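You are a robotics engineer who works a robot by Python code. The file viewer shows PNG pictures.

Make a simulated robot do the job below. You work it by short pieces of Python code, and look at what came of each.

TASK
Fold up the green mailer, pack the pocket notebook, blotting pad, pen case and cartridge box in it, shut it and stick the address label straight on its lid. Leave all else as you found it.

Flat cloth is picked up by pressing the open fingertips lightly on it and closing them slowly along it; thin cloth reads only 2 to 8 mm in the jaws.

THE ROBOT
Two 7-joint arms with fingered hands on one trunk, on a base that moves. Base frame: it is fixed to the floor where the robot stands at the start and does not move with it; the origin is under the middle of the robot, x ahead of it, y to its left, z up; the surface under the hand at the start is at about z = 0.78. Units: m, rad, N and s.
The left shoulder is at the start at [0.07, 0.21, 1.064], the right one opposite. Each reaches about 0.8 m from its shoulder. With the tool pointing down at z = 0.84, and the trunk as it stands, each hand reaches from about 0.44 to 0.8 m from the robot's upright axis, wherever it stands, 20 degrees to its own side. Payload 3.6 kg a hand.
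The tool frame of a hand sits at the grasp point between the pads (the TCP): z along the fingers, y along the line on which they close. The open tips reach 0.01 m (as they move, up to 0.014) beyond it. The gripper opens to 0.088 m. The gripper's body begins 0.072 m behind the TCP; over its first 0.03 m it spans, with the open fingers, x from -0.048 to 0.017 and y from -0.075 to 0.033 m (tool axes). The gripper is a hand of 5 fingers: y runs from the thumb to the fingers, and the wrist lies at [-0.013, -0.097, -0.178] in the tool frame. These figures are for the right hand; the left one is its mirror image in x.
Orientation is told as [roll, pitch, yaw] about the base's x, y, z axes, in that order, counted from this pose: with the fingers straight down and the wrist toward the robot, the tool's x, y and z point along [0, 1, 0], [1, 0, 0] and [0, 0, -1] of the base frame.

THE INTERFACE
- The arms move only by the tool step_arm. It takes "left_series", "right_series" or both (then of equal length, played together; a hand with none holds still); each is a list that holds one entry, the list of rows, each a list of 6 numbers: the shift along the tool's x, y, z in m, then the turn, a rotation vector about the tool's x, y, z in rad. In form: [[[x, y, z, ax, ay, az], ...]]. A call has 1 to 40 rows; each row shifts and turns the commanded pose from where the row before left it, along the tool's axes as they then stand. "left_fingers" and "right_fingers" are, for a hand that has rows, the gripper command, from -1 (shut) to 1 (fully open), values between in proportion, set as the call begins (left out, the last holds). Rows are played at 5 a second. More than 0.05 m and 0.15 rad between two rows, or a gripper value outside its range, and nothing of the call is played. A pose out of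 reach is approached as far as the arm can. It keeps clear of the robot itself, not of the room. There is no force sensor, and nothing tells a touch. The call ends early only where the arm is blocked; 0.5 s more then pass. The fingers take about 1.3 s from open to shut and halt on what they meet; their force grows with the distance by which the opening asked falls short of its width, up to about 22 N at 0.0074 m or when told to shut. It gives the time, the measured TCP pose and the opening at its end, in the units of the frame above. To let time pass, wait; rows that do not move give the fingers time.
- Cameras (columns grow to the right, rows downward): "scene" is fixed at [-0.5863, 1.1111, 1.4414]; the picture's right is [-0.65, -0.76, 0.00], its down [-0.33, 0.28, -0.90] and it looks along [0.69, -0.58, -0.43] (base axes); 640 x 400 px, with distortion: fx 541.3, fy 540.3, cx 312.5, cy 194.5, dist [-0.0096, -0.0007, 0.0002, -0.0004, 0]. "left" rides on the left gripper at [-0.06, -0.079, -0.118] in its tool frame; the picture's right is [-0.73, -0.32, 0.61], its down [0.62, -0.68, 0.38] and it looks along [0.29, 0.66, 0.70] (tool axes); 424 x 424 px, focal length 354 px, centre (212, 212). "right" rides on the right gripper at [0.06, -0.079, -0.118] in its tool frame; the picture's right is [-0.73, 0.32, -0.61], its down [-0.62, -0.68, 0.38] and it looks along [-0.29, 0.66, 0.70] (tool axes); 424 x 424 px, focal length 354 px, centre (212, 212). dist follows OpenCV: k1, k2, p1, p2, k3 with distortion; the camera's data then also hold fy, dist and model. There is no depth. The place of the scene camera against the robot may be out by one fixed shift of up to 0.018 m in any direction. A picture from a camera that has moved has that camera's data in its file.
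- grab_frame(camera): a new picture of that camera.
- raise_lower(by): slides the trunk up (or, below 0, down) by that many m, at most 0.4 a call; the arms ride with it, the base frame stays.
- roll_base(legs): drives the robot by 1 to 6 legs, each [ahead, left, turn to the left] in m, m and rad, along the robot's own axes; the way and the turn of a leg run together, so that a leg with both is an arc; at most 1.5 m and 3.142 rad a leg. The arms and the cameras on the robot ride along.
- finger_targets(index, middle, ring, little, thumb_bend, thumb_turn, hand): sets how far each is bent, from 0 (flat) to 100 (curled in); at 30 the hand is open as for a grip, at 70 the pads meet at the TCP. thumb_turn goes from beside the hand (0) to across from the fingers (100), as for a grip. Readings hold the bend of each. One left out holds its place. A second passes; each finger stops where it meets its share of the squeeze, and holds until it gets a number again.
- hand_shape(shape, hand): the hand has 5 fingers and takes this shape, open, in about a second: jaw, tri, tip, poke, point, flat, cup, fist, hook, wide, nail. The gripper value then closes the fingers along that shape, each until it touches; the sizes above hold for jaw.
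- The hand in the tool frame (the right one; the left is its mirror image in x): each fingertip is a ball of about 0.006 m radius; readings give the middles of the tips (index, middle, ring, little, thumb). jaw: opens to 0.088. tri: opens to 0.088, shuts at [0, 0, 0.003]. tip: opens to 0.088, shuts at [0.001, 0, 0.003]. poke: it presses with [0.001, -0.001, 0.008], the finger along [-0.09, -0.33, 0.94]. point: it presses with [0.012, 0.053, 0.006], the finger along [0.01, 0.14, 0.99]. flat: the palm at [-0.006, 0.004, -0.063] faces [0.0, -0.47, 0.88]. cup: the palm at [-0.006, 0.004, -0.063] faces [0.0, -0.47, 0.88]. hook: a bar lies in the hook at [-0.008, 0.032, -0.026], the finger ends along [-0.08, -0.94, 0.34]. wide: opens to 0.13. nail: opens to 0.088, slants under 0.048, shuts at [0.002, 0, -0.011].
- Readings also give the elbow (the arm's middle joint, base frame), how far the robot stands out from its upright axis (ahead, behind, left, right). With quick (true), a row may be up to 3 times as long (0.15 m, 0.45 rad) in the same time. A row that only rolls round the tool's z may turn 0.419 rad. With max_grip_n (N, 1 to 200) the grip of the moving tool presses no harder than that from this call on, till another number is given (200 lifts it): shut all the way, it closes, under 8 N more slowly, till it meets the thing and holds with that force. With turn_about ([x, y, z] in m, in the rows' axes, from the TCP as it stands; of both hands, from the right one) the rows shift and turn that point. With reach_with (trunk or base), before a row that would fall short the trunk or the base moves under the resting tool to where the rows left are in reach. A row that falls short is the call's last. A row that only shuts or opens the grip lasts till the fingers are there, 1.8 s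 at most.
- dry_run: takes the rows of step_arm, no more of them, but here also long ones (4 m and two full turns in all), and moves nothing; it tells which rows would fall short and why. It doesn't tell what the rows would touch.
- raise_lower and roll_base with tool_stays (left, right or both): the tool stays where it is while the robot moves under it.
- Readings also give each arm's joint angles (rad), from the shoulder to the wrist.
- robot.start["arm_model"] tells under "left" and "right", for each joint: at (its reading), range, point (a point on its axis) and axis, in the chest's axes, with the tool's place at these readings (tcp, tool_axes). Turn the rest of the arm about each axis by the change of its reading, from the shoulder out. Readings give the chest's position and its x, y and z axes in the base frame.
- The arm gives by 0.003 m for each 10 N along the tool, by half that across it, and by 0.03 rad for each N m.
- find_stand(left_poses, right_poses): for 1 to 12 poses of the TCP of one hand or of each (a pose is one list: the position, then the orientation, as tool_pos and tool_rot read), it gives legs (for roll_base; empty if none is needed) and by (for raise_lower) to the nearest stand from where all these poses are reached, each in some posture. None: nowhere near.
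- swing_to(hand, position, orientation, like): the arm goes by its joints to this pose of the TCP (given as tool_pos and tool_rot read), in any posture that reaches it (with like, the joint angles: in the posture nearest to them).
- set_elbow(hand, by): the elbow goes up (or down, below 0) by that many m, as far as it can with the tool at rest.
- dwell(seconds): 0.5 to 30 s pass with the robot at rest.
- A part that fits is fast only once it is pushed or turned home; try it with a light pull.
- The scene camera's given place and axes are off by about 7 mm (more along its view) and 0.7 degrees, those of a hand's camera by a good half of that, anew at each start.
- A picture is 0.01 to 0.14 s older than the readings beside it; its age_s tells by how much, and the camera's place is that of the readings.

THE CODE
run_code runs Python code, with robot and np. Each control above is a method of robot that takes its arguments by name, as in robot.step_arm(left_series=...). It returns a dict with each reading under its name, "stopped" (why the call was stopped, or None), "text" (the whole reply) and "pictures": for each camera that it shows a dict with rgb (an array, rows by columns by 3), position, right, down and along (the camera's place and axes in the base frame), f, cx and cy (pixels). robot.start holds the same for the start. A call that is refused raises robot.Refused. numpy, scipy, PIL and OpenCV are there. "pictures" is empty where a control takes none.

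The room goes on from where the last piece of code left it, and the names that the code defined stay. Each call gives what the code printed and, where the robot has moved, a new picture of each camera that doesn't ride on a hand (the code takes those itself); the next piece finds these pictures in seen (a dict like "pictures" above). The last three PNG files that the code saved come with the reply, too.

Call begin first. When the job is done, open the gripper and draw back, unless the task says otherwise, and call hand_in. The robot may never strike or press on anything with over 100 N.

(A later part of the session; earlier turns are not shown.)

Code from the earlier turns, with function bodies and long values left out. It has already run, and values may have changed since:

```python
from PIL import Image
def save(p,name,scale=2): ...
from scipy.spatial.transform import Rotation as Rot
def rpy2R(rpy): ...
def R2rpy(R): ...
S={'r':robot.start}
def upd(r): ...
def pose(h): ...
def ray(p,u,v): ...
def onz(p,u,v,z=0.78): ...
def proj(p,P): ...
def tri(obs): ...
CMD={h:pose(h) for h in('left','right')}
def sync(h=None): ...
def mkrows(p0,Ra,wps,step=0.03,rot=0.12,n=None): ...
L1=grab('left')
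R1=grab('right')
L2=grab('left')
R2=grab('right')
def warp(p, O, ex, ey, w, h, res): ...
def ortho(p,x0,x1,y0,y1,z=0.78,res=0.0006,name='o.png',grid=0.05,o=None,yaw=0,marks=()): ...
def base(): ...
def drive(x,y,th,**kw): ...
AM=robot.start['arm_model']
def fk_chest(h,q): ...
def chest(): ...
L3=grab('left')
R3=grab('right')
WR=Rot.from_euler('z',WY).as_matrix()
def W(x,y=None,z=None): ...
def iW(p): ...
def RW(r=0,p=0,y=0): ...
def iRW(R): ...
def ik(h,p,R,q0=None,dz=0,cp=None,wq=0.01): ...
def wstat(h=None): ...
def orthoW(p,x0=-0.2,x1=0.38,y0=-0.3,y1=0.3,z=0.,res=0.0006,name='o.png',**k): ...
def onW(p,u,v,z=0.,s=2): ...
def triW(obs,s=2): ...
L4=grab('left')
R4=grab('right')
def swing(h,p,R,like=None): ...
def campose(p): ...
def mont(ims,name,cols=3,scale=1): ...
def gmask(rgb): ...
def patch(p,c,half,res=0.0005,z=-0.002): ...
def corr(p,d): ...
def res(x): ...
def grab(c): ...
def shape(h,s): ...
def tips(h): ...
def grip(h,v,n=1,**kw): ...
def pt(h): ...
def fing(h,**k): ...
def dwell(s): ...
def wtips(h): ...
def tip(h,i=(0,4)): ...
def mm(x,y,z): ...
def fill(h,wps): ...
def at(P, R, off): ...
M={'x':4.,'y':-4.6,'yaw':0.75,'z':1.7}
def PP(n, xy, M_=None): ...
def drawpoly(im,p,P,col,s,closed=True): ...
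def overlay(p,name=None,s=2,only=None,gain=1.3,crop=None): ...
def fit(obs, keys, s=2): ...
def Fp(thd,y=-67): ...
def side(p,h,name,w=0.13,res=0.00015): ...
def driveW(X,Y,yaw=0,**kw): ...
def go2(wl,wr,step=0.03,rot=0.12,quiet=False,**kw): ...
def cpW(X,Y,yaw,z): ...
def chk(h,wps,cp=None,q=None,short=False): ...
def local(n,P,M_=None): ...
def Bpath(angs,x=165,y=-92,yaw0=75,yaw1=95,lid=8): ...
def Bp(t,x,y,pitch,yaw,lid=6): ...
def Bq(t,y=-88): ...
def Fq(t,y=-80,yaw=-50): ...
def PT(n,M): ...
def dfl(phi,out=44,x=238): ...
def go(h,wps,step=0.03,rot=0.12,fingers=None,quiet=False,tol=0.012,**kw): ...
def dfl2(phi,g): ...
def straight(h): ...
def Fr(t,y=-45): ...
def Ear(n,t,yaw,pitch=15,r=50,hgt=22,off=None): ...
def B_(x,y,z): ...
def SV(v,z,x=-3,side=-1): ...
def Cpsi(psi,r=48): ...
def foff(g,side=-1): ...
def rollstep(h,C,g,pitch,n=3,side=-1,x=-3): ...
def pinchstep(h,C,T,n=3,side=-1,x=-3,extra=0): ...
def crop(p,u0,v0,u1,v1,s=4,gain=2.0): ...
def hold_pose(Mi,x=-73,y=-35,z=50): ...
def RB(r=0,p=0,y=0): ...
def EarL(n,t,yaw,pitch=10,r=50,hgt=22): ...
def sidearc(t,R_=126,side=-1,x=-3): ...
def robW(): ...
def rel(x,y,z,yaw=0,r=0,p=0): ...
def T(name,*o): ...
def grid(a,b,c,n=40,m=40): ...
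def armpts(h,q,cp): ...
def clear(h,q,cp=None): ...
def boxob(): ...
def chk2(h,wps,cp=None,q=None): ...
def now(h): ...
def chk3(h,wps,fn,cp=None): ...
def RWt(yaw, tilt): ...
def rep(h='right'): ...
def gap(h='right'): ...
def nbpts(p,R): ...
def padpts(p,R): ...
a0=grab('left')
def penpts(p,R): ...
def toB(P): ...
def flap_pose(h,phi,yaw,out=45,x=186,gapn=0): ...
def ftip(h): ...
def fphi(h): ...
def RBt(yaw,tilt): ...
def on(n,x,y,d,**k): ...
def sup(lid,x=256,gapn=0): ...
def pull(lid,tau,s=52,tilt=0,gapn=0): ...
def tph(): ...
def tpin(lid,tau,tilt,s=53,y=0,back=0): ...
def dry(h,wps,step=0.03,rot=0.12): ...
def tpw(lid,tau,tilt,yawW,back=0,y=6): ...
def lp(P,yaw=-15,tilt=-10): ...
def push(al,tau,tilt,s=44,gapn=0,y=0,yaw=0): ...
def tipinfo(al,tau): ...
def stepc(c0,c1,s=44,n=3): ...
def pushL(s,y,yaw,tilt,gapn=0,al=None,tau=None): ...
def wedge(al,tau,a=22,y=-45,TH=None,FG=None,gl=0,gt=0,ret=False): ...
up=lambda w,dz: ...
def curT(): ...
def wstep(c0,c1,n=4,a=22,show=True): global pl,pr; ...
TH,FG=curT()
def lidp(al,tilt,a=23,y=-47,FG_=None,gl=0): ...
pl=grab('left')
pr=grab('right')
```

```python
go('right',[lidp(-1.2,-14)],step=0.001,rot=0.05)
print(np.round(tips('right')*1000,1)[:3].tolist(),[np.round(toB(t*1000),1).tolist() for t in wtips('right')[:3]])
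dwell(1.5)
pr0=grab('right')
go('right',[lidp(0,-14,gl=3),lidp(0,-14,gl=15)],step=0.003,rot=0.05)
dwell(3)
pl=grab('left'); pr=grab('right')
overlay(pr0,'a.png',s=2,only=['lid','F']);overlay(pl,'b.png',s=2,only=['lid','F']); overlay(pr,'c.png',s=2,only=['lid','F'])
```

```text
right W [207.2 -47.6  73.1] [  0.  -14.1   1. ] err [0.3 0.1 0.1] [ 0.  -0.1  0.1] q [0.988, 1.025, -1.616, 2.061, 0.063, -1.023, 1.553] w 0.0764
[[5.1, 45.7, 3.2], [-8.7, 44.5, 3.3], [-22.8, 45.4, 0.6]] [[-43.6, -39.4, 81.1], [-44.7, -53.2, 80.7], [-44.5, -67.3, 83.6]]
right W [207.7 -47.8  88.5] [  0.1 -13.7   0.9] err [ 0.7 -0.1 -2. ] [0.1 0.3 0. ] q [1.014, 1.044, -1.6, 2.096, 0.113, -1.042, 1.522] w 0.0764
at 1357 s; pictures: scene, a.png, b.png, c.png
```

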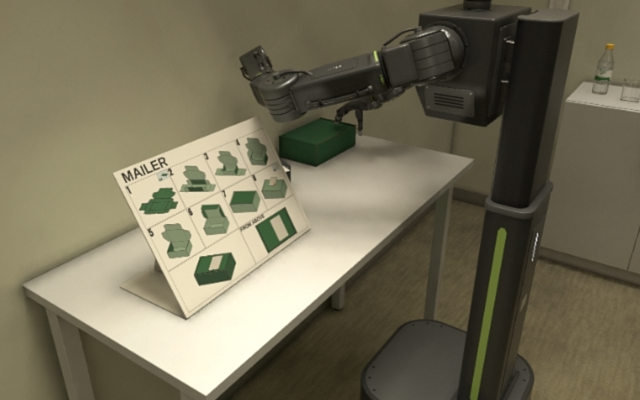

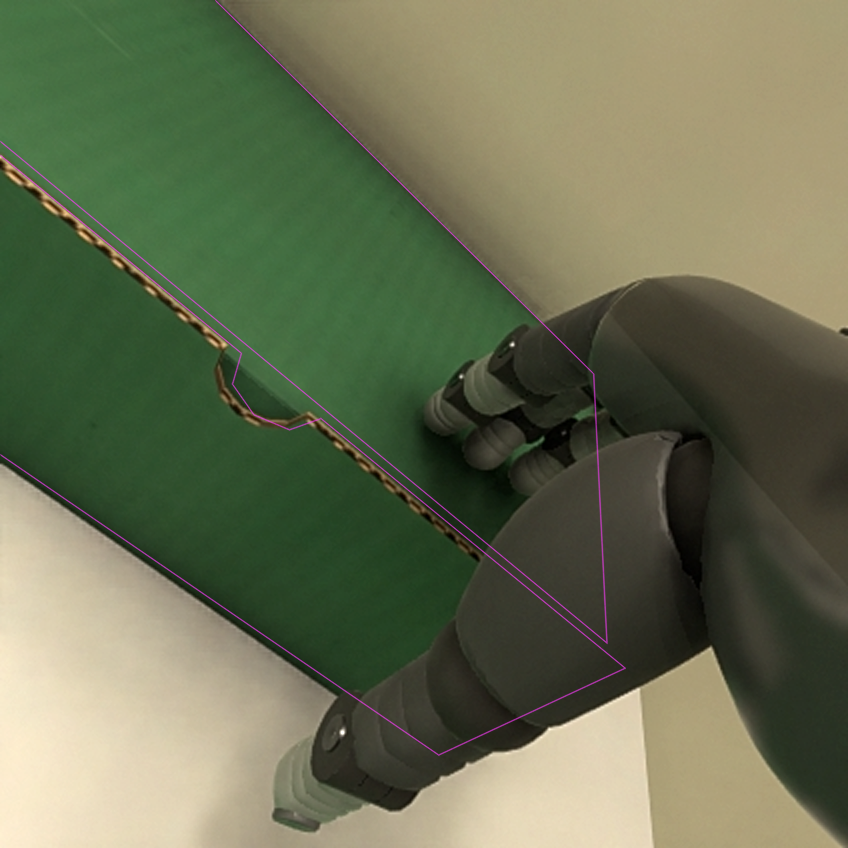

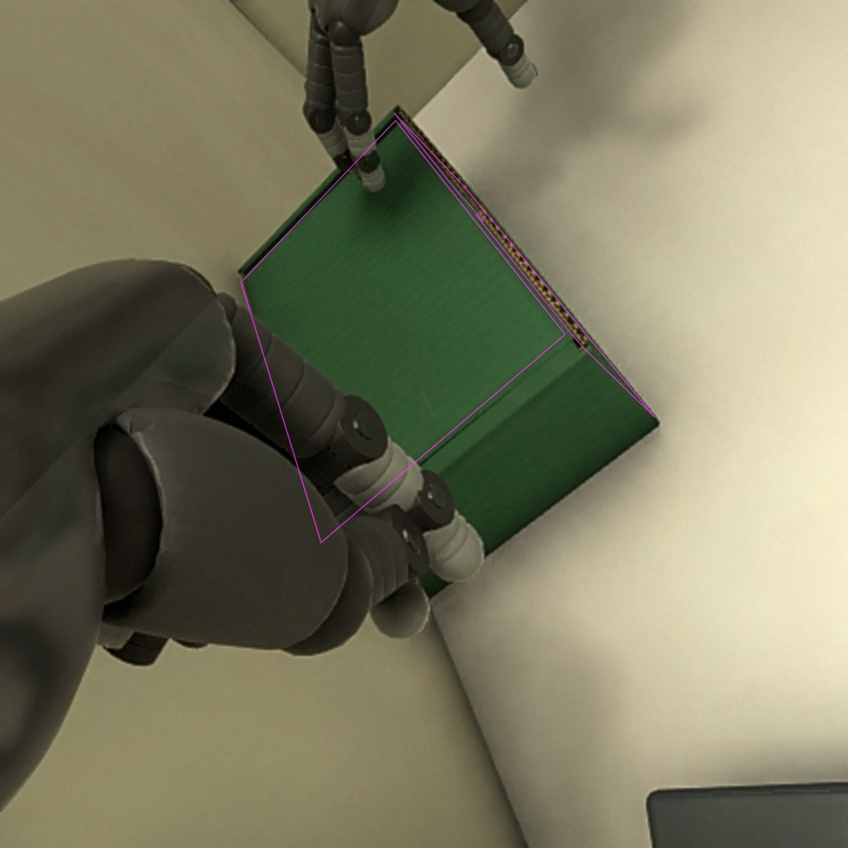

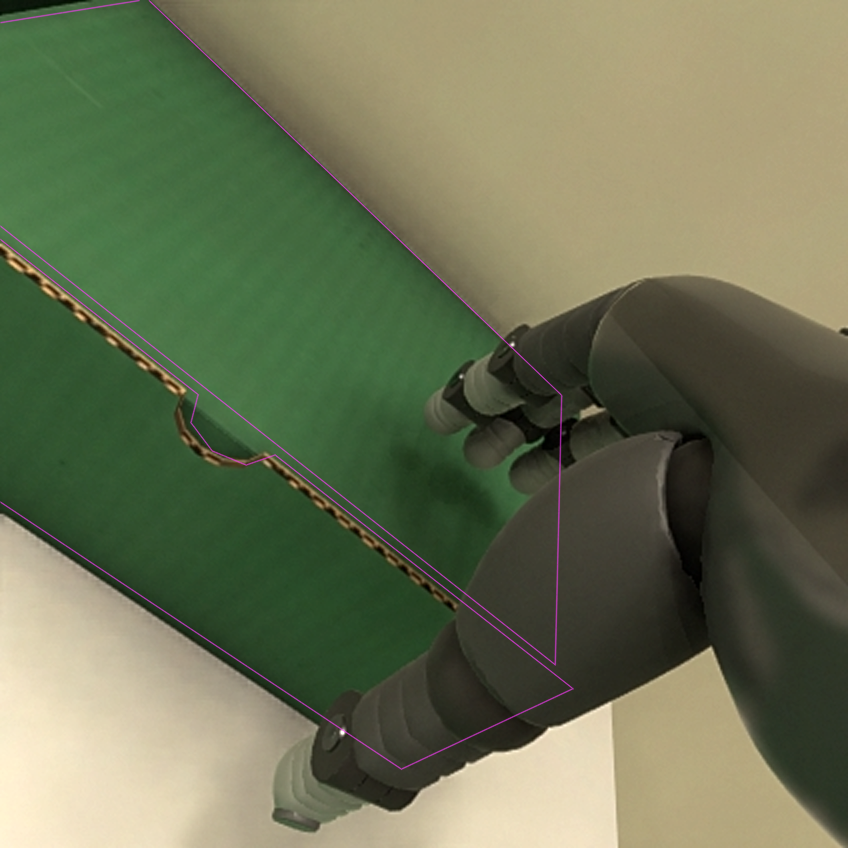

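```python
M.update(lid=180-M['B']+1,tuck=90); boxob()
go('right',[(mm(190,-55,150),RBt(0,-10)),(mm(150,-70,190),RBt(0,0))],step=0.03)
wl=[(mm(240,230,200),RWt(-70,0)),(mm(190,320,200),RWt(-23,0))]
chk2('left',wl,q=S['r']['left_joint angles']); print(robW(), np.round(iW(chest()[0])*1000) if isinstance(chest(),tuple) else chest())
```

```text
right W [149.  -69.1 187.5] [-0.3 -0.1  0.8] err [-1.   0.9 -2.5] [-0.3 -0.1 -0.1] q [1.248, 1.244, -1.471, 2.361, 0.74, -1.239, 1.232] w 0.0764
[240. 230. 200.] [  0.   0. -70.] [ 1.42  0.71 -1.53  1.66  1.66 -0.9  -0.35] 0.000 0.000 m0.51 {'wall': (67, 'kn')}
[190. 320. 200.] [  0.   0. -23.] [ 1.49  1.05 -1.67  2.16  0.95 -1.    0.9 ] 0.000 0.000 m0.35 {}
(np.float64(-296.2972356303086), np.float64(159.8633108559854), np.float64(-0.05729577951308237)) [-290.  158.  432.]
at 1358 s; pictures: scene
```

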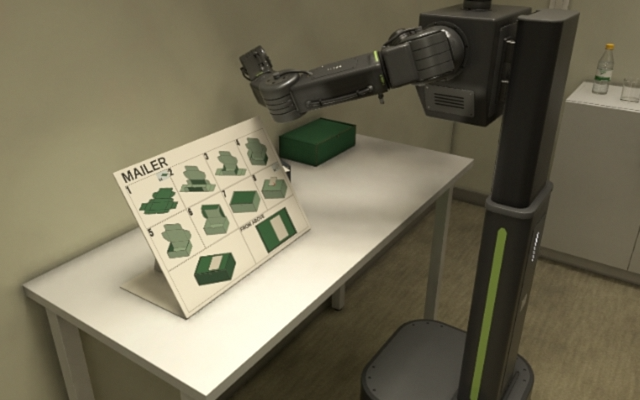

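```python
shape('left','flat')
go('left',[(mm(240,230,200),RWt(-70,0)),(mm(190,310,170),RWt(-23,0))],step=0.03)
V={}
V['a']=grab('left'); save(V['a'],'a.png')
go('left',[(mm(150,340,130),RWt(-23,-30))],step=0.03)
V['b']=grab('left'); save(V['b'],'b.png'); now('left')
```

```text
left W [189.2 312.  169.7] [  0.1  -0.3 -23.4] err [-0.8  2.  -0.3] [-0.1 -0.3 -0.4] q [1.019, 0.977, -1.218, 2.147, 0.813, -1.141, 0.78] w 0.0808
left W [149.5 340.5 129.9] [ -0.1 -30.  -23.3] err [-0.5  0.5 -0.1] [-0.   0.1 -0.3] q [0.407, 1.239, -1.087, 2.304, -0.328, -0.637, 1.428] w 0.0808
left clear {'board': (41, 'body')}
at 1364 s; pictures: scene, a.png, b.png
```

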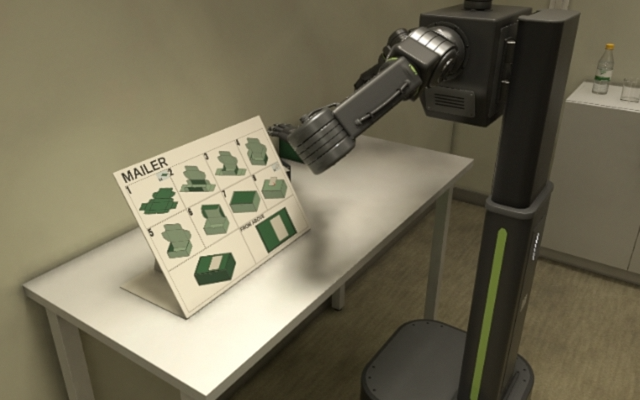

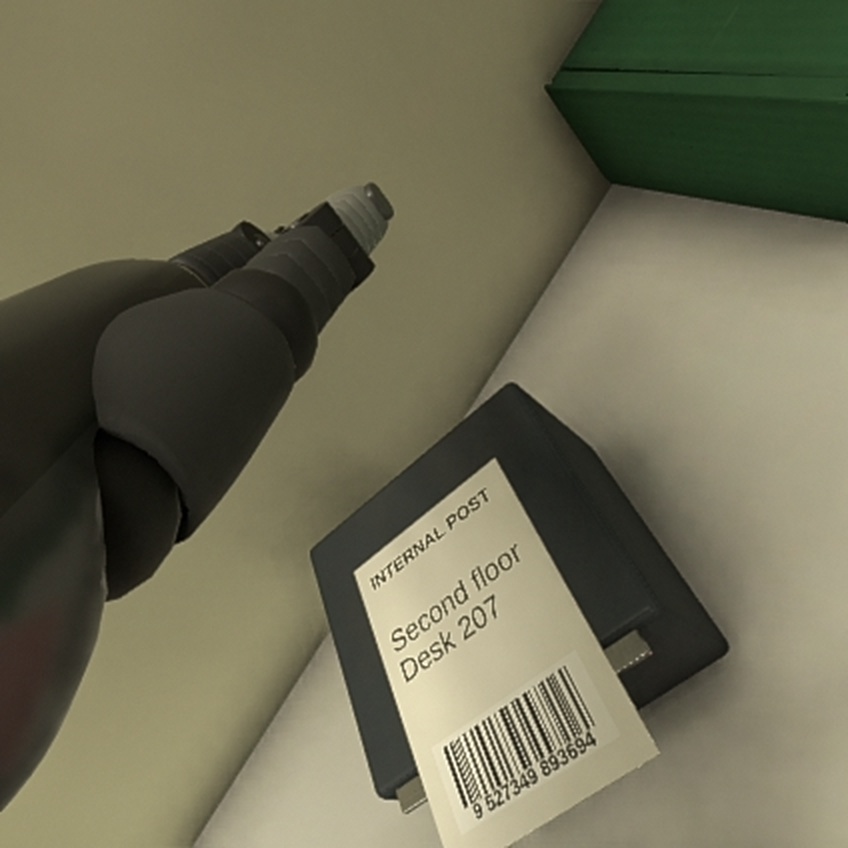

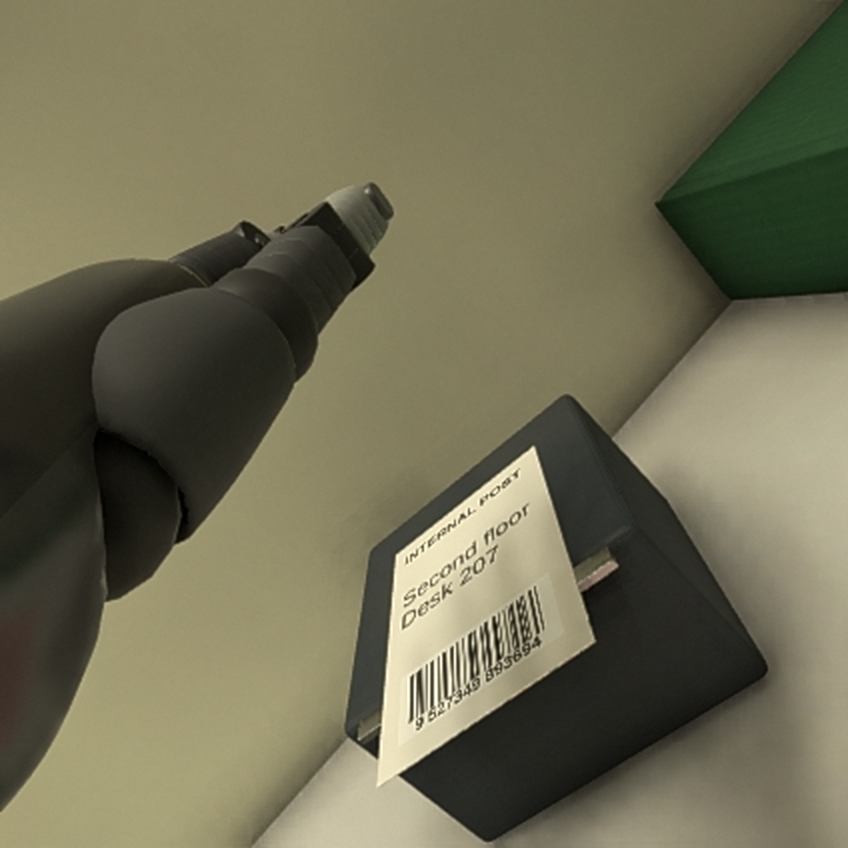

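```python
go('left',[(mm(140,310,175),RWt(-23,-5))],step=0.03)
V['c']=grab('left'); save(V['c'],'c.png'); now('left')
FR=T('far right',('a',496,458),('b',533,446))
FL=T('far left',('a',355,571),('b',397,553))
NR=T('near right',('a',660,752),('b',595,641))
T('plate R',('a',652,653),('b',618,566))
T('disp far R',('a',513,381),('b',570,394))
T('disp near R bottom',('a',730,651),('b',768,669))
```

```text
left W [139.9 310.7 174.3] [  0.1  -4.9 -23.5] err [-0.1  0.7 -0.7] [ 0.1  0.  -0.5] q [0.881, 1.087, -1.159, 2.375, 0.649, -1.147, 0.906] w 0.0808
left clear {'board': (87, 'body')}
far right [267.4 283.6  75.3] [[ 0.6 -0.4]
 [-0.6  0.3]]
far left [296.8 352.5  75.7] [[ 1.3 -1. ]
 [-1.4  0.6]]
near right [163.1 327.8  74.7] [[ 1.2 -0.9]
 [-1.5  0.7]]
plate R [180.6 307.6  71.4] [[ 1.2 -0.8]
 [-1.4  0.7]]
disp far R [284.9 253.3  70.9] [[ 1.  -0.7]
 [-1.   0.6]]
disp near R bottom [184.1 296.1   4.1] [[ 1.3 -0.8]
 [-1.6  0.8]]
at 1365 s; pictures: scene, c.png
```

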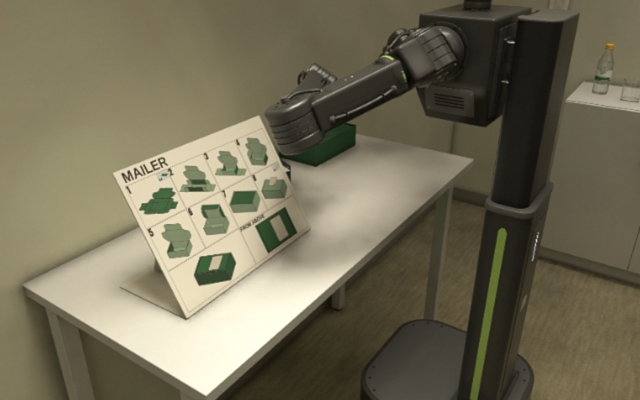

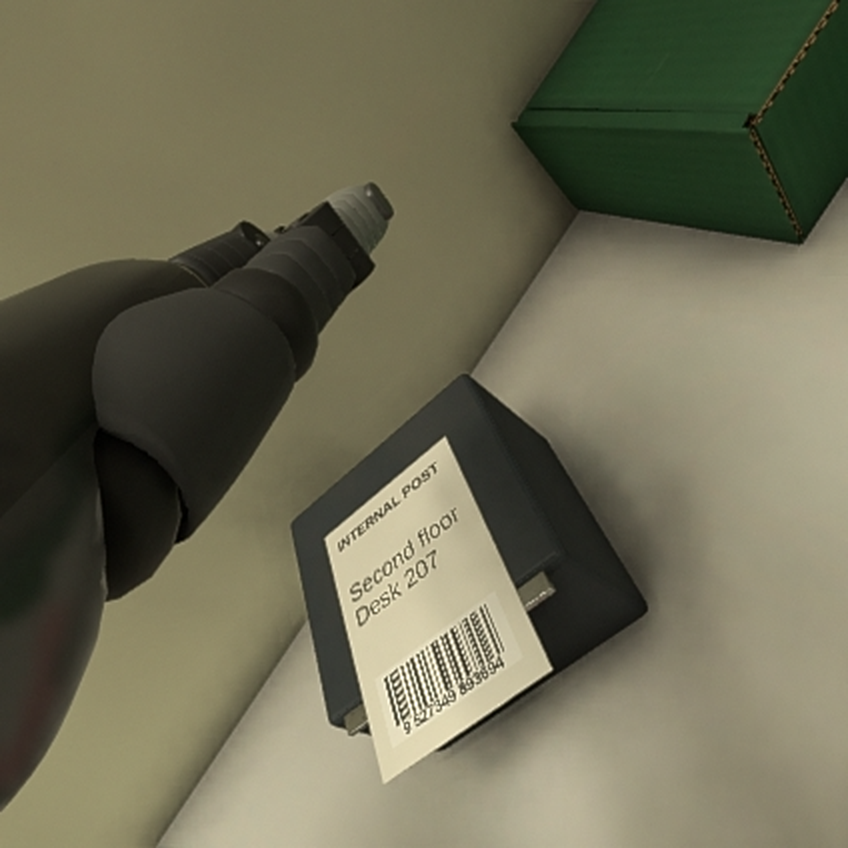

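```python
FR=T('far right',('a',496,458),('b',533,446),('c',445,436))
FL=T('far left',('a',355,571),('b',397,553),('c',324,536))
NR=T('near right',('a',660,752),('b',595,641),('c',553,670))
NL=T('near left',('b',377,788),('c',386,782))
PR=T('plate R',('a',652,653),('b',618,566),('c',555,593))
PL=T('plate L',('a',405,814),('b',361,741),('c',351,736))
LC=(FR+FL+NR+NL)/4; ax=(FR+FL-NR-NL)/2; print(LC,np.linalg.norm(ax),np.degrees(np.arctan2(ax[1],ax[0])),np.linalg.norm(FR-FL),np.linalg.norm(NR-NL))
u=ax/np.linalg.norm(ax); NC=(NR+NL)/2
print('plate front from near edge',(PR-NC)@u,(PL-NC)@u, 'disp front',(np.array([184.1,296.1,4])-NC)@u)
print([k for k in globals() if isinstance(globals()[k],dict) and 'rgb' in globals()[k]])
import os,glob; print(sorted(glob.glob('*.png'),key=os.path.getmtime))
```

```text
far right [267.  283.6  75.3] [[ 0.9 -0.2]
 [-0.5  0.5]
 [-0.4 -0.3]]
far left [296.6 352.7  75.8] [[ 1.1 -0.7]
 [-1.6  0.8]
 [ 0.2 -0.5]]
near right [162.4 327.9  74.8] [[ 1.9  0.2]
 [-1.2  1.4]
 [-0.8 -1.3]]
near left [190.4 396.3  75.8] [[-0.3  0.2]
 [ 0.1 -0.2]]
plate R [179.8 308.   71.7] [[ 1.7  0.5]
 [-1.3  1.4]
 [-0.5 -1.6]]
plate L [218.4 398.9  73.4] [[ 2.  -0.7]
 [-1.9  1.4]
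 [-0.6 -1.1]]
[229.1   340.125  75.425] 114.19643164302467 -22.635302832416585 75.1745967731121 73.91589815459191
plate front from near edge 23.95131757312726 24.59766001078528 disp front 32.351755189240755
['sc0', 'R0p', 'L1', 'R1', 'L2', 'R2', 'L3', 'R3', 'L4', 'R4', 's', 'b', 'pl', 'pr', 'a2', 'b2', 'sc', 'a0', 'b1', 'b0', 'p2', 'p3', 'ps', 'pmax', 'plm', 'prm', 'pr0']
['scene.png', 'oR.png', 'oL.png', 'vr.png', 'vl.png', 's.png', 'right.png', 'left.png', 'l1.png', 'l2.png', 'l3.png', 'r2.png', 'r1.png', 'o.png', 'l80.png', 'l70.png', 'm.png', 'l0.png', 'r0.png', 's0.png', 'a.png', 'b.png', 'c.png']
at 1365 s; pictures: none, as the robot has not moved
```

```python
mont([L1,L2,L3,L4,R1,R2,R3,R4,a0],'m.png',cols=3,scale=1)
```

```text
at 1365 s; pictures: m.png
```

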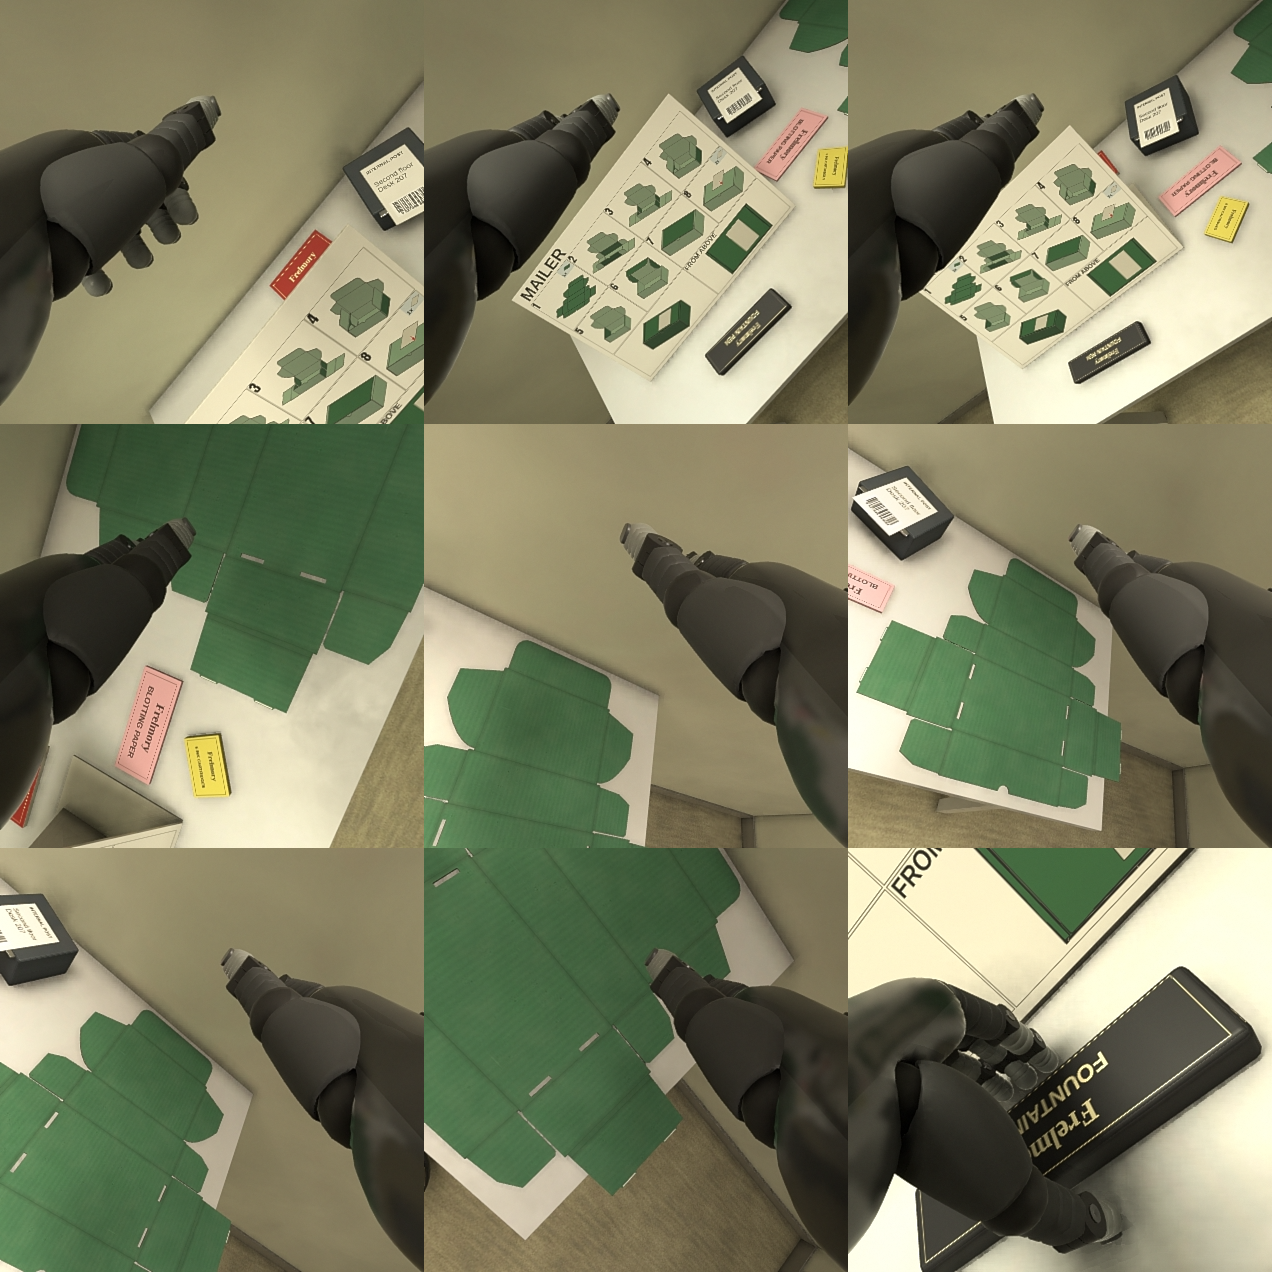

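```python
go('left',[(mm(150,250,190),RWt(-55,0))],step=0.03)
fing('right',index=34,middle=34,ring=36,little=30,thumb_bend=15,thumb_turn=0)
t=tips('right')*1000; print(np.round(t,1).tolist())
FG=t[:2].mean(0)
def ontop(x,y,dz,tilt=-6,yaw=0,off=None): return at(PP('lid',(145+72-x,y,-7.7-dz),M),RBt(yaw,tilt),FG if off is None else off)
w=ontop(25,0,12)
print([np.round(toB(iW(w[0]+w[1]@q/1000)*1000),1).tolist() for q in t])
chk2('right',[ontop(25,0,40),w,ontop(-55,0,0)])
print(AM['right']['range'])
```

```text
left W [150.4 251.9 191.6] [  0.1  -0.2 -55.4] err [0.4 1.9 1.6] [-0.1 -0.2 -0.4] q [1.096, 0.916, -1.234, 2.164, 1.154, -1.054, 0.248] w 0.0808
[[5.1, 45.7, 3.2], [-8.9, 45.3, 2.7], [-23.0, 43.7, -0.7], [-36.5, 46.4, -16.3], [45.1, -60.1, -13.7]]
[[23.5, 7.0, 93.3], [23.1, -7.0, 93.8], [21.1, -21.1, 97.0], [22.2, -34.6, 112.8], [-83.5, 47.0, 99.1]]
[272.  -0. 120.] [ 0. -6.  1.] [ 1.29  0.8  -1.68  1.84  0.54 -1.06  1.36] 0.000 0.000 m0.35 {}
[273.  -0.  92.] [ 0. -6.  1.] [ 1.17  0.78 -1.6   1.79  0.47 -1.05  1.34] 0.000 0.000 m0.37 {'box': (69, 'body')}
[193.  -1.  78.] [ 0. -6.  1.] [ 1.07  0.9  -1.62  2.07  0.3  -1.17  1.48] 0.000 0.000 m0.24 {'box': (59, 'kn')}
[[-1.15192, 2.96706], [-0.40143, 2.56563], [-2.56563, 2.56563], [0.03491, 2.51327], [-2.86234, 2.86234], [-1.41372, 1.41372], [-3.00197, 3.00197]]
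at 1368 s; pictures: scene
```

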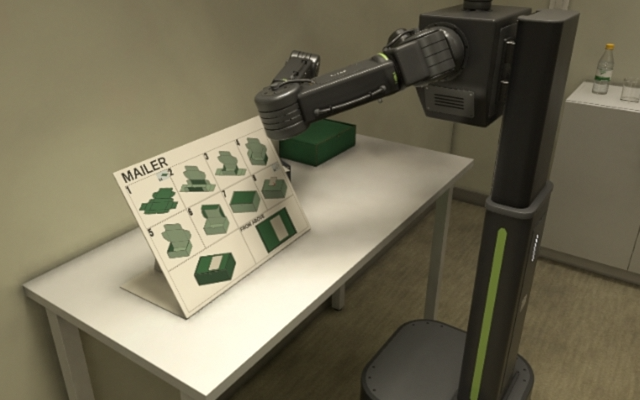

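```python
go('right',[ontop(25,0,45),ontop(25,0,10)],step=0.02)
go('right',[ontop(25,0,-2.5)],step=0.003)
print(np.round(tips('right')*1000,1)[:3].tolist(),[np.round(toB(t*1000),1).tolist() for t in wtips('right')[:3]])
p,R=CMD['right']; P=iW(p)*1000
go('right',[(mm(*(P+[-25,0,0])),R)],step=0.004)
print(np.round(tips('right')*1000,1)[:3].tolist())
pl=grab('left'); pr=grab('right')
overlay(pl,'b.png',s=2,only=['lid','F']); overlay(pr,'c.png',s=2,only=['lid','F'])
```

```text
right W [271.6   1.9  87.9] [-0.  -5.8  0.9] err [-1.3  2.1 -1.8] [-0.   0.2  0. ] q [1.126, 0.777, -1.553, 1.792, 0.45, -1.056, 1.316] w 0.1239
right W [272.7   2.1  77.4] [-0.1 -6.4  0.9] err [-0.5  2.2  0.2] [-0.1 -0.4 -0. ] q [1.134, 0.77, -1.588, 1.773, 0.424, -1.031, 1.347] w 0.1239
[[5.1, 45.7, 3.2], [-8.9, 45.3, 2.7], [-23.0, 43.7, -0.7]] [[23.3, 9.2, 79.3], [22.9, -4.8, 79.8], [20.9, -18.9, 83.0]]
right W [249.    0.8  76.3] [-0.1 -6.2  0.9] err [ 0.8  1.  -0.9] [-0.1 -0.2  0.1] q [1.105, 0.813, -1.587, 1.874, 0.384, -1.079, 1.386] w 0.1239
[[5.1, 45.7, 3.2], [-9.8, 46.8, 2.3], [-23.0, 43.7, -0.7]]
at 1374 s; pictures: scene, b.png, c.png
```

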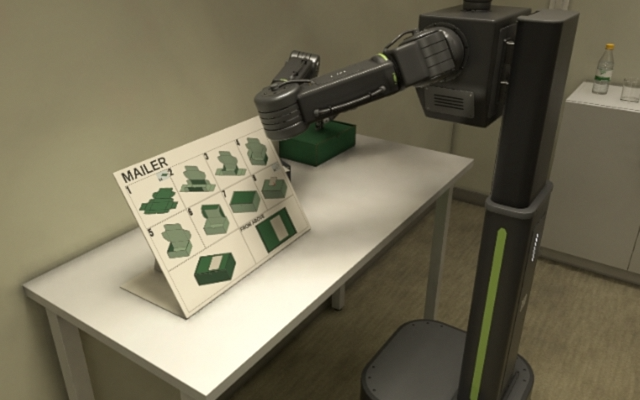

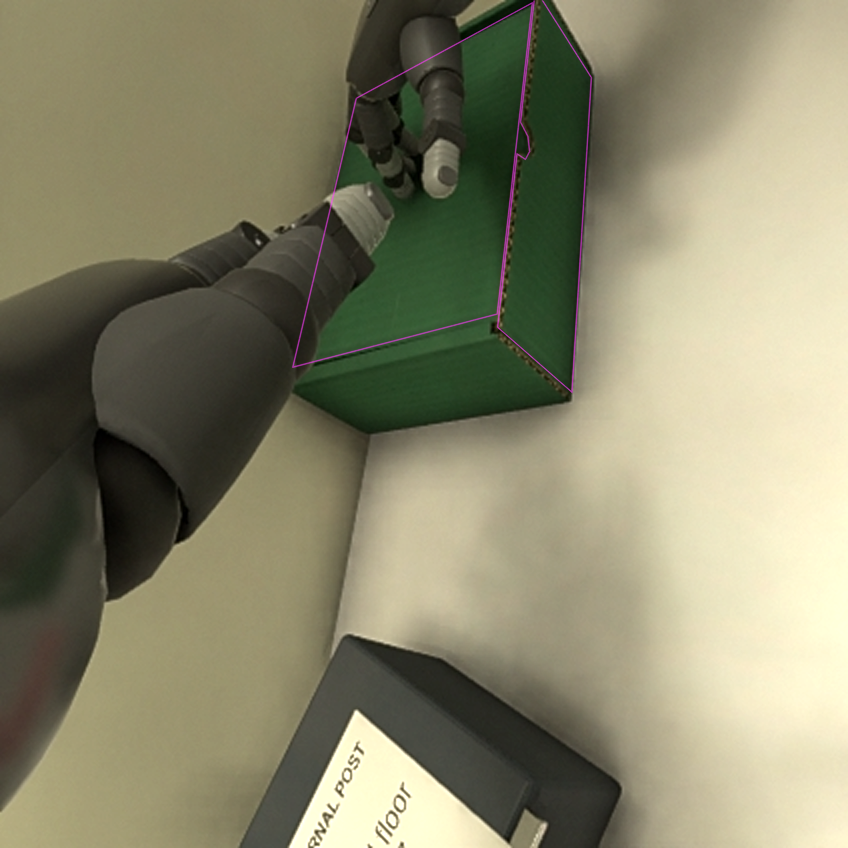

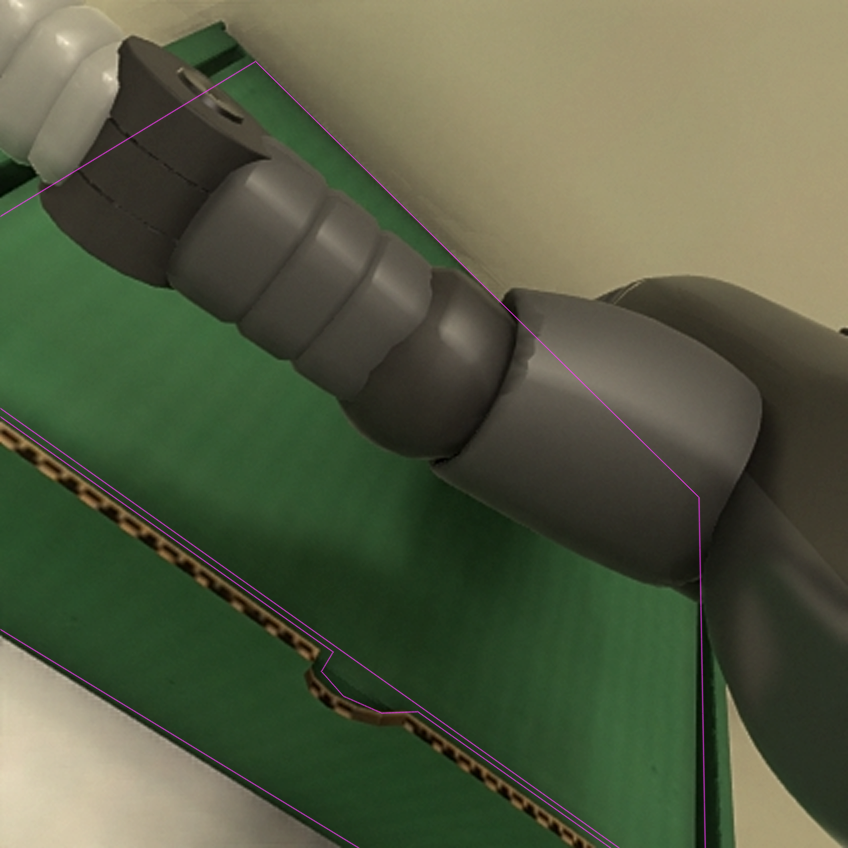

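```python
go('right',[ontop(0,0,6),ontop(30,0,6)],step=0.01)
go('right',[ontop(30,0,-5)],step=0.002)
print(np.round(tips('right')*1000,1)[:3].tolist(),[np.round(toB(t*1000),1).tolist() for t in wtips('right')[:3]])
p,R=CMD['right']; P=iW(p)*1000
go('right',[(mm(*(P+[-22,0,0])),R)],step=0.004)
print(np.round(tips('right')*1000,1)[:3].tolist())
pl=grab('left'); pr=grab('right')
overlay(pl,'b.png',s=2,only=['lid','F']); overlay(pr,'c.png',s=2,only=['lid','F'])
```

```text
right W [278.1   0.8  84.2] [-0.  -5.8  0.9] err [ 0.1  0.9 -1.6] [-0.   0.2  0. ] q [1.136, 0.766, -1.562, 1.765, 0.461, -1.042, 1.309] w 0.1237
right W [277.9   1.3  78.5] [-0.1 -6.8  0.8] err [-0.3  1.4  3.7] [-0.1 -0.8 -0.1] q [1.134, 0.759, -1.588, 1.751, 0.424, -1.023, 1.344] w 0.1237
[[4.6, 44.8, 3.9], [-8.4, 44.9, 3.3], [-23.0, 43.7, -0.7]] [[27.7, 7.9, 79.9], [27.7, -5.1, 80.6], [26.0, -19.7, 84.4]]
right W [258.7   1.9  76.2] [-0.1 -6.8  0.9] err [2.5 2.  1.4] [-0.1 -0.8  0. ] q [1.108, 0.796, -1.585, 1.838, 0.38, -1.061, 1.379] w 0.1241
[[5.6, 45.8, 3.1], [-9.0, 50.0, 2.9], [-23.0, 43.7, -0.7]]
at 1379 s; pictures: scene, b.png, c.png
```

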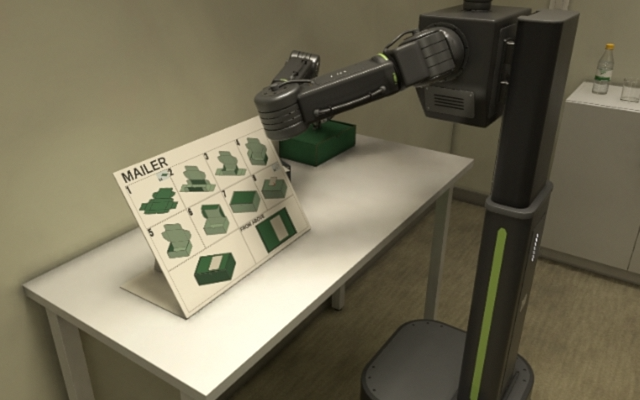

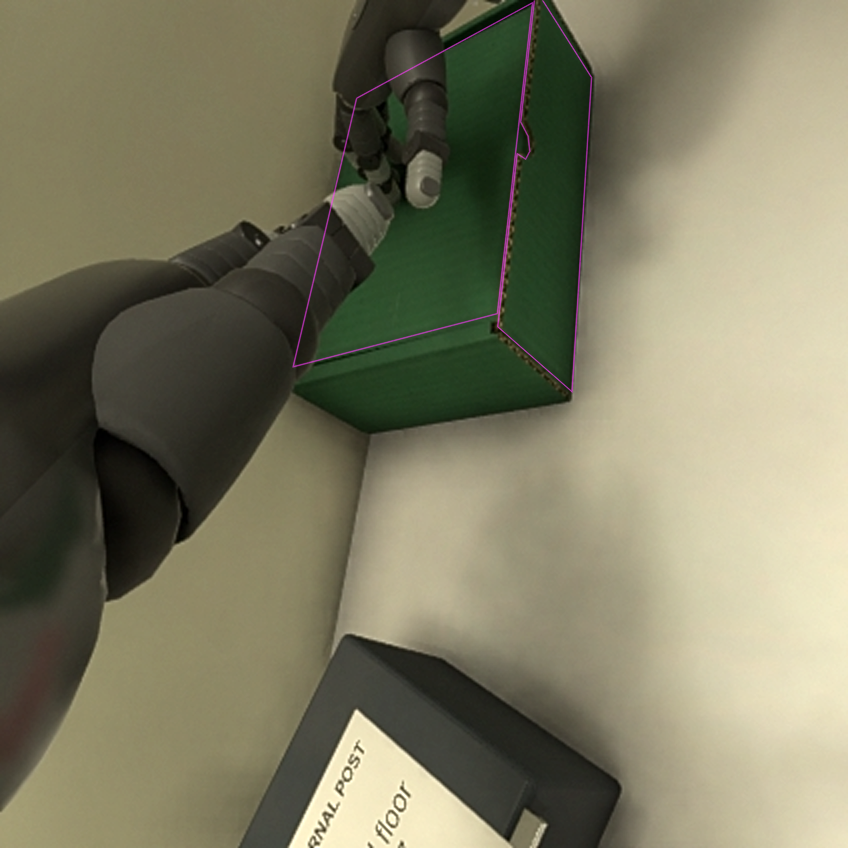

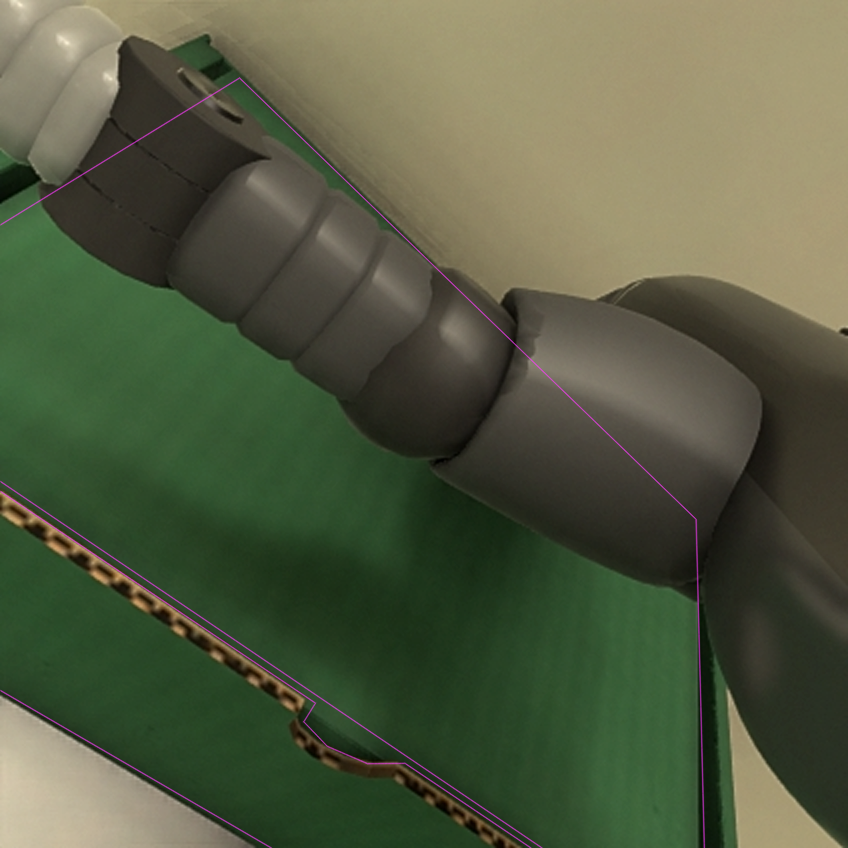

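```python
go('right',[ontop(8,0,10),(mm(200,-30,170),RBt(0,0))],step=0.015)
shape('right','tri')
pl=grab('left'); pr=grab('right')
overlay(pl,'b.png',s=2,only=['lid','F']); overlay(pr,'c.png',s=2,only=['lid','F'])
def RU(yaw,nose=0):  # palm up: tool z forward (nose>0: down), tool y down
    return RWt(yaw,-90+nose)@Rot.from_euler('z',np.pi).as_matrix()
print(np.round(WR.T@RU(0),2))
uL=np.array([np.cos(np.radians(-22.7)),np.sin(np.radians(-22.7)),0]); NC=(NR+NL)/2; print(NC)
def seeds(h,p,R,cp,n=30):
    rg=np.array(AM[h]['range']); out=[]; rs=np.random.RandomState(1)
    for i in range(n):
        q0=rg[:,0]+rs.rand(7)*(rg[:,1]-rg[:,0]); k=ik(h,p,R,q0=q0,cp=cp)
        if k['ep']<0.001 and k['er']<0.01 and not any(np.abs(k['q']-o['q']).max()<0.3 for o in out): out.append(k)
    return out
for (X,Y,z,yaw) in [(-420,400,432,-5),(-420,480,432,-5),(-380,450,432,-10)]:
    cp=cpW(X,Y,0,z); p=mm(*(NC+uL*8)); 
    print('stand',X,Y,z,yaw)
    for k in seeds('right',p,RU(yaw),cp,14):
        print(np.round(k['q'],2),'m%.2f'%k['margin'],np.round(k['elbow']*1000),{a:b for a,b in clear('right',k['q'],cp).items() if b[0]<70})
```

```text
right W [201.1 -28.6 168.2] [-0.1  0.2  0.7] err [ 1.1  1.4 -1.8] [-0.1  0.2 -0.1] q [1.269, 1.011, -1.511, 2.15, 0.717, -1.25, 1.257] w 0.1237
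[[-0. -0.  1.]
 [-1. -0.  0.]
 [ 0. -1. -0.]]
[176.4 362.1  75.3]
stand -420 400 432 -5
[ 1.    0.28 -1.65  1.45  0.06 -1.24 -1.47] m0.18 [-98. 131. 266.] {'board': (39, 'wrist'), 'disp': (43, 'body')}
[ 0.28 -0.11 -0.53  1.45  2.6   1.02  0.75] m0.26 [-243.  238.  148.] {'board': (39, 'wrist'), 'disp': (43, 'body')}
[ 0.51  0.14 -0.93  1.45 -0.32 -1.17 -2.03] m0.25 [-187.  169.  172.] {'board': (39, 'wrist'), 'disp': (43, 'body')}
[ 1.35  0.16 -2.17  1.45 -2.8   1.16  2.08] m0.06 [-56. 163. 350.] {'board': (39, 'wrist'), 'disp': (43, 'body')}
stand -420 480 432 -5
[ 0.79  0.5  -1.36  1.6  -0.04 -1.15 -1.68] m0.26 [-146.  147.  237.] {'board': (39, 'wrist'), 'disp': (43, 'body')}
[ 0.2  -0.   -0.38  1.6   2.76  0.97  0.57] m0.10 [-262.  280.  137.] {'board': (39, 'wrist'), 'disp': (43, 'body')}
[ 0.43  0.33 -0.83  1.6  -0.23 -1.1  -2.11] m0.31 [-209.  190.  170.] {'board': (39, 'wrist'), 'disp': (43, 'body')}
[ 1.47  0.31 -2.35  1.6  -2.86  1.07  2.22] m0.00 [-56. 195. 383.] {'board': (39, 'wrist'), 'disp': (43, 'body')}
stand -380 450 432 -10
[ 0.82  0.43 -1.48  1.66 -0.07 -1.37 -1.53] m0.04 [-97. 138. 235.] {'board': (27, 'wrist'), 'disp': (44, 'body')}
[ 0.12 -0.08 -0.45  1.66  2.55  1.06  0.71] m0.31 [-250.  275.  132.] {'board': (27, 'wrist'), 'disp': (44, 'body')}
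[ 0.23  0.11 -0.66  1.66 -0.48 -1.18 -2.21] m0.24 [-218.  223.  139.] {'board': (27, 'wrist'), 'disp': (44, 'body')}
[ 1.41  0.24 -2.27  1.66 -2.81  1.29  2.25] m0.05 [-15. 185. 367.] {'board': (27, 'wrist'), 'disp': (44, 'body')}
at 1382 s; pictures: scene, b.png, c.png
```

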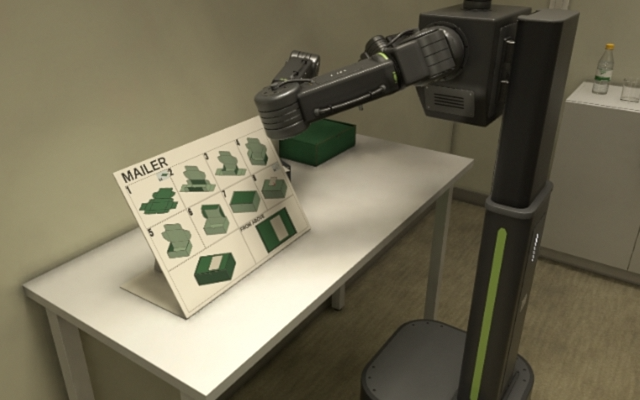

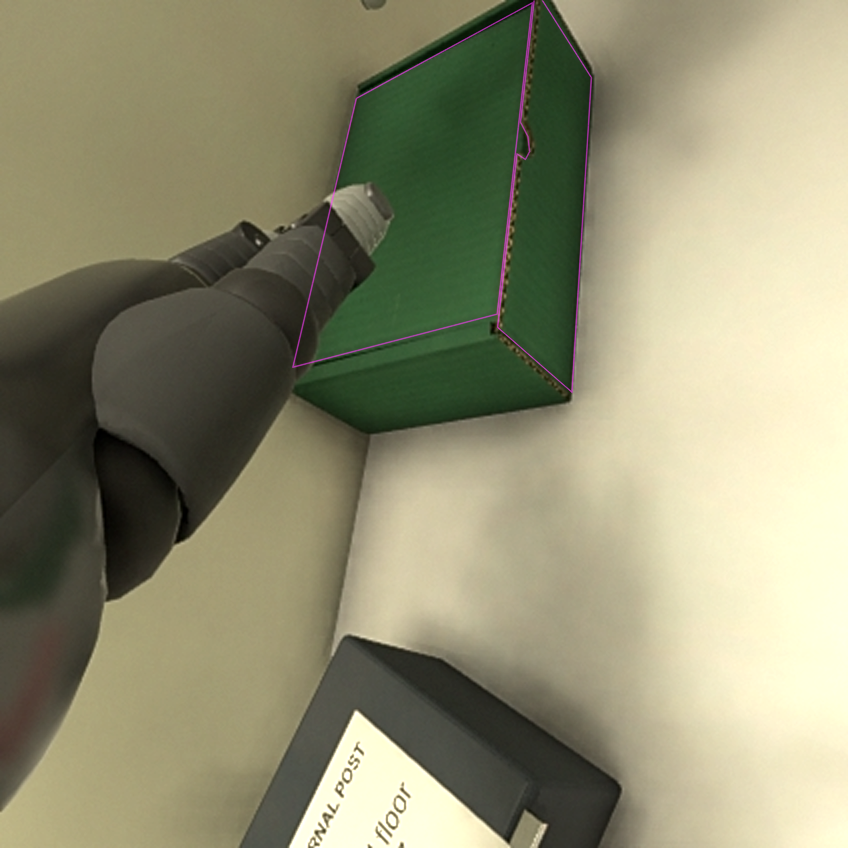

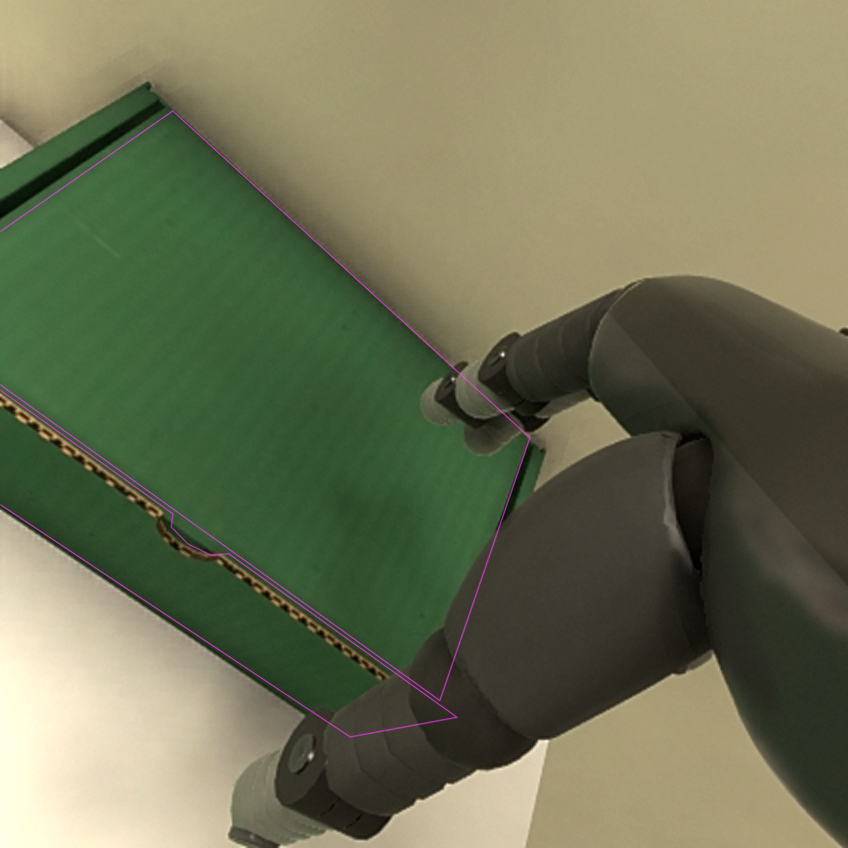

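```python
go2([(mm(130,300,300),RWt(-25,0))],[(mm(170,-30,270),RWt(0,0))],step=0.04)
driveW(-480,160,0); sync()
go('left',[(mm(-20,400,340),RWt(0,-15))],step=0.04)
c,C=chest(); q0=np.array(S['r']['right_joint angles'])
k=ik('right',mm(70,0,200),RU(0,10),q0=[0.79,0.5,-1.36,1.6,-0.04,-1.15,-1.68]); q1=k['q']; print(np.round(q0,2),np.round(q1,2),k['ep'],k['margin'])
path=[]
for t in np.linspace(0,1,7)[1:]:
    a,B,_,_=fk_chest('right',q0*(1-t)+q1*t); path.append((c+C@a,C@B)); print(np.round(iW(c+C@a)*1000),np.round((WR.T@C@B)[:,1:].T,2).tolist(),{a:b for a,b in clear('right',q0*(1-t)+q1*t).items() if b[0]<90})
```

```text
left W [129.4 300.9 300.3] [ -0.   -0.1 -25.2] err [-0.6  0.9  0.3] [-0.  -0.1 -0.2] q [1.396, 1.061, -1.222, 2.402, 1.152, -1.349, 0.899] w 0.0808
right W [172.3 -28.8 268.1] [-0.1  0.   0.3] err [ 2.3  1.2 -1.9] [-0.1 -0.   0.3] q [1.625, 1.073, -1.604, 2.306, 0.979, -1.36, 1.297] w 0.0813
base [-0.0755 -0.0463  0.259 ] None
robot W [-475.  159.] 0.11459155902616475
left W [-19.  400.6 340.5] [ -0.2 -15.2   0.1] err [1.  0.6 0.5] [-0.2 -0.2  0.1] q [1.482, 1.326, -1.258, 2.454, 0.902, -1.337, 1.173] w 0.0808
[ 1.61  1.08 -1.58  2.31  0.99 -1.37  1.29] [ 1.6   0.78 -2.    2.12  0.56 -1.18 -1.46] 1.4800599662136057e-05 0.23077628238827796
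[ -7. -35. 250.] [[0.92, 0.39, -0.05], [0.07, -0.3, -0.95]] {}
[  7. -41. 236.] [[0.7, 0.68, -0.22], [0.25, -0.52, -0.82]] {}
[ 24. -42. 226.] [[0.4, 0.79, -0.46], [0.5, -0.61, -0.62]] {}
[ 42. -36. 218.] [[0.1, 0.69, -0.71], [0.74, -0.53, -0.41]] {}
[ 59. -22. 211.] [[-0.11, 0.4, -0.91], [0.92, -0.31, -0.25]] {}
[ 70.  -0. 200.] [[-0.17, 0.0, -0.98], [0.98, 0.0, -0.17]] {}
at 1390 s; pictures: scene
```

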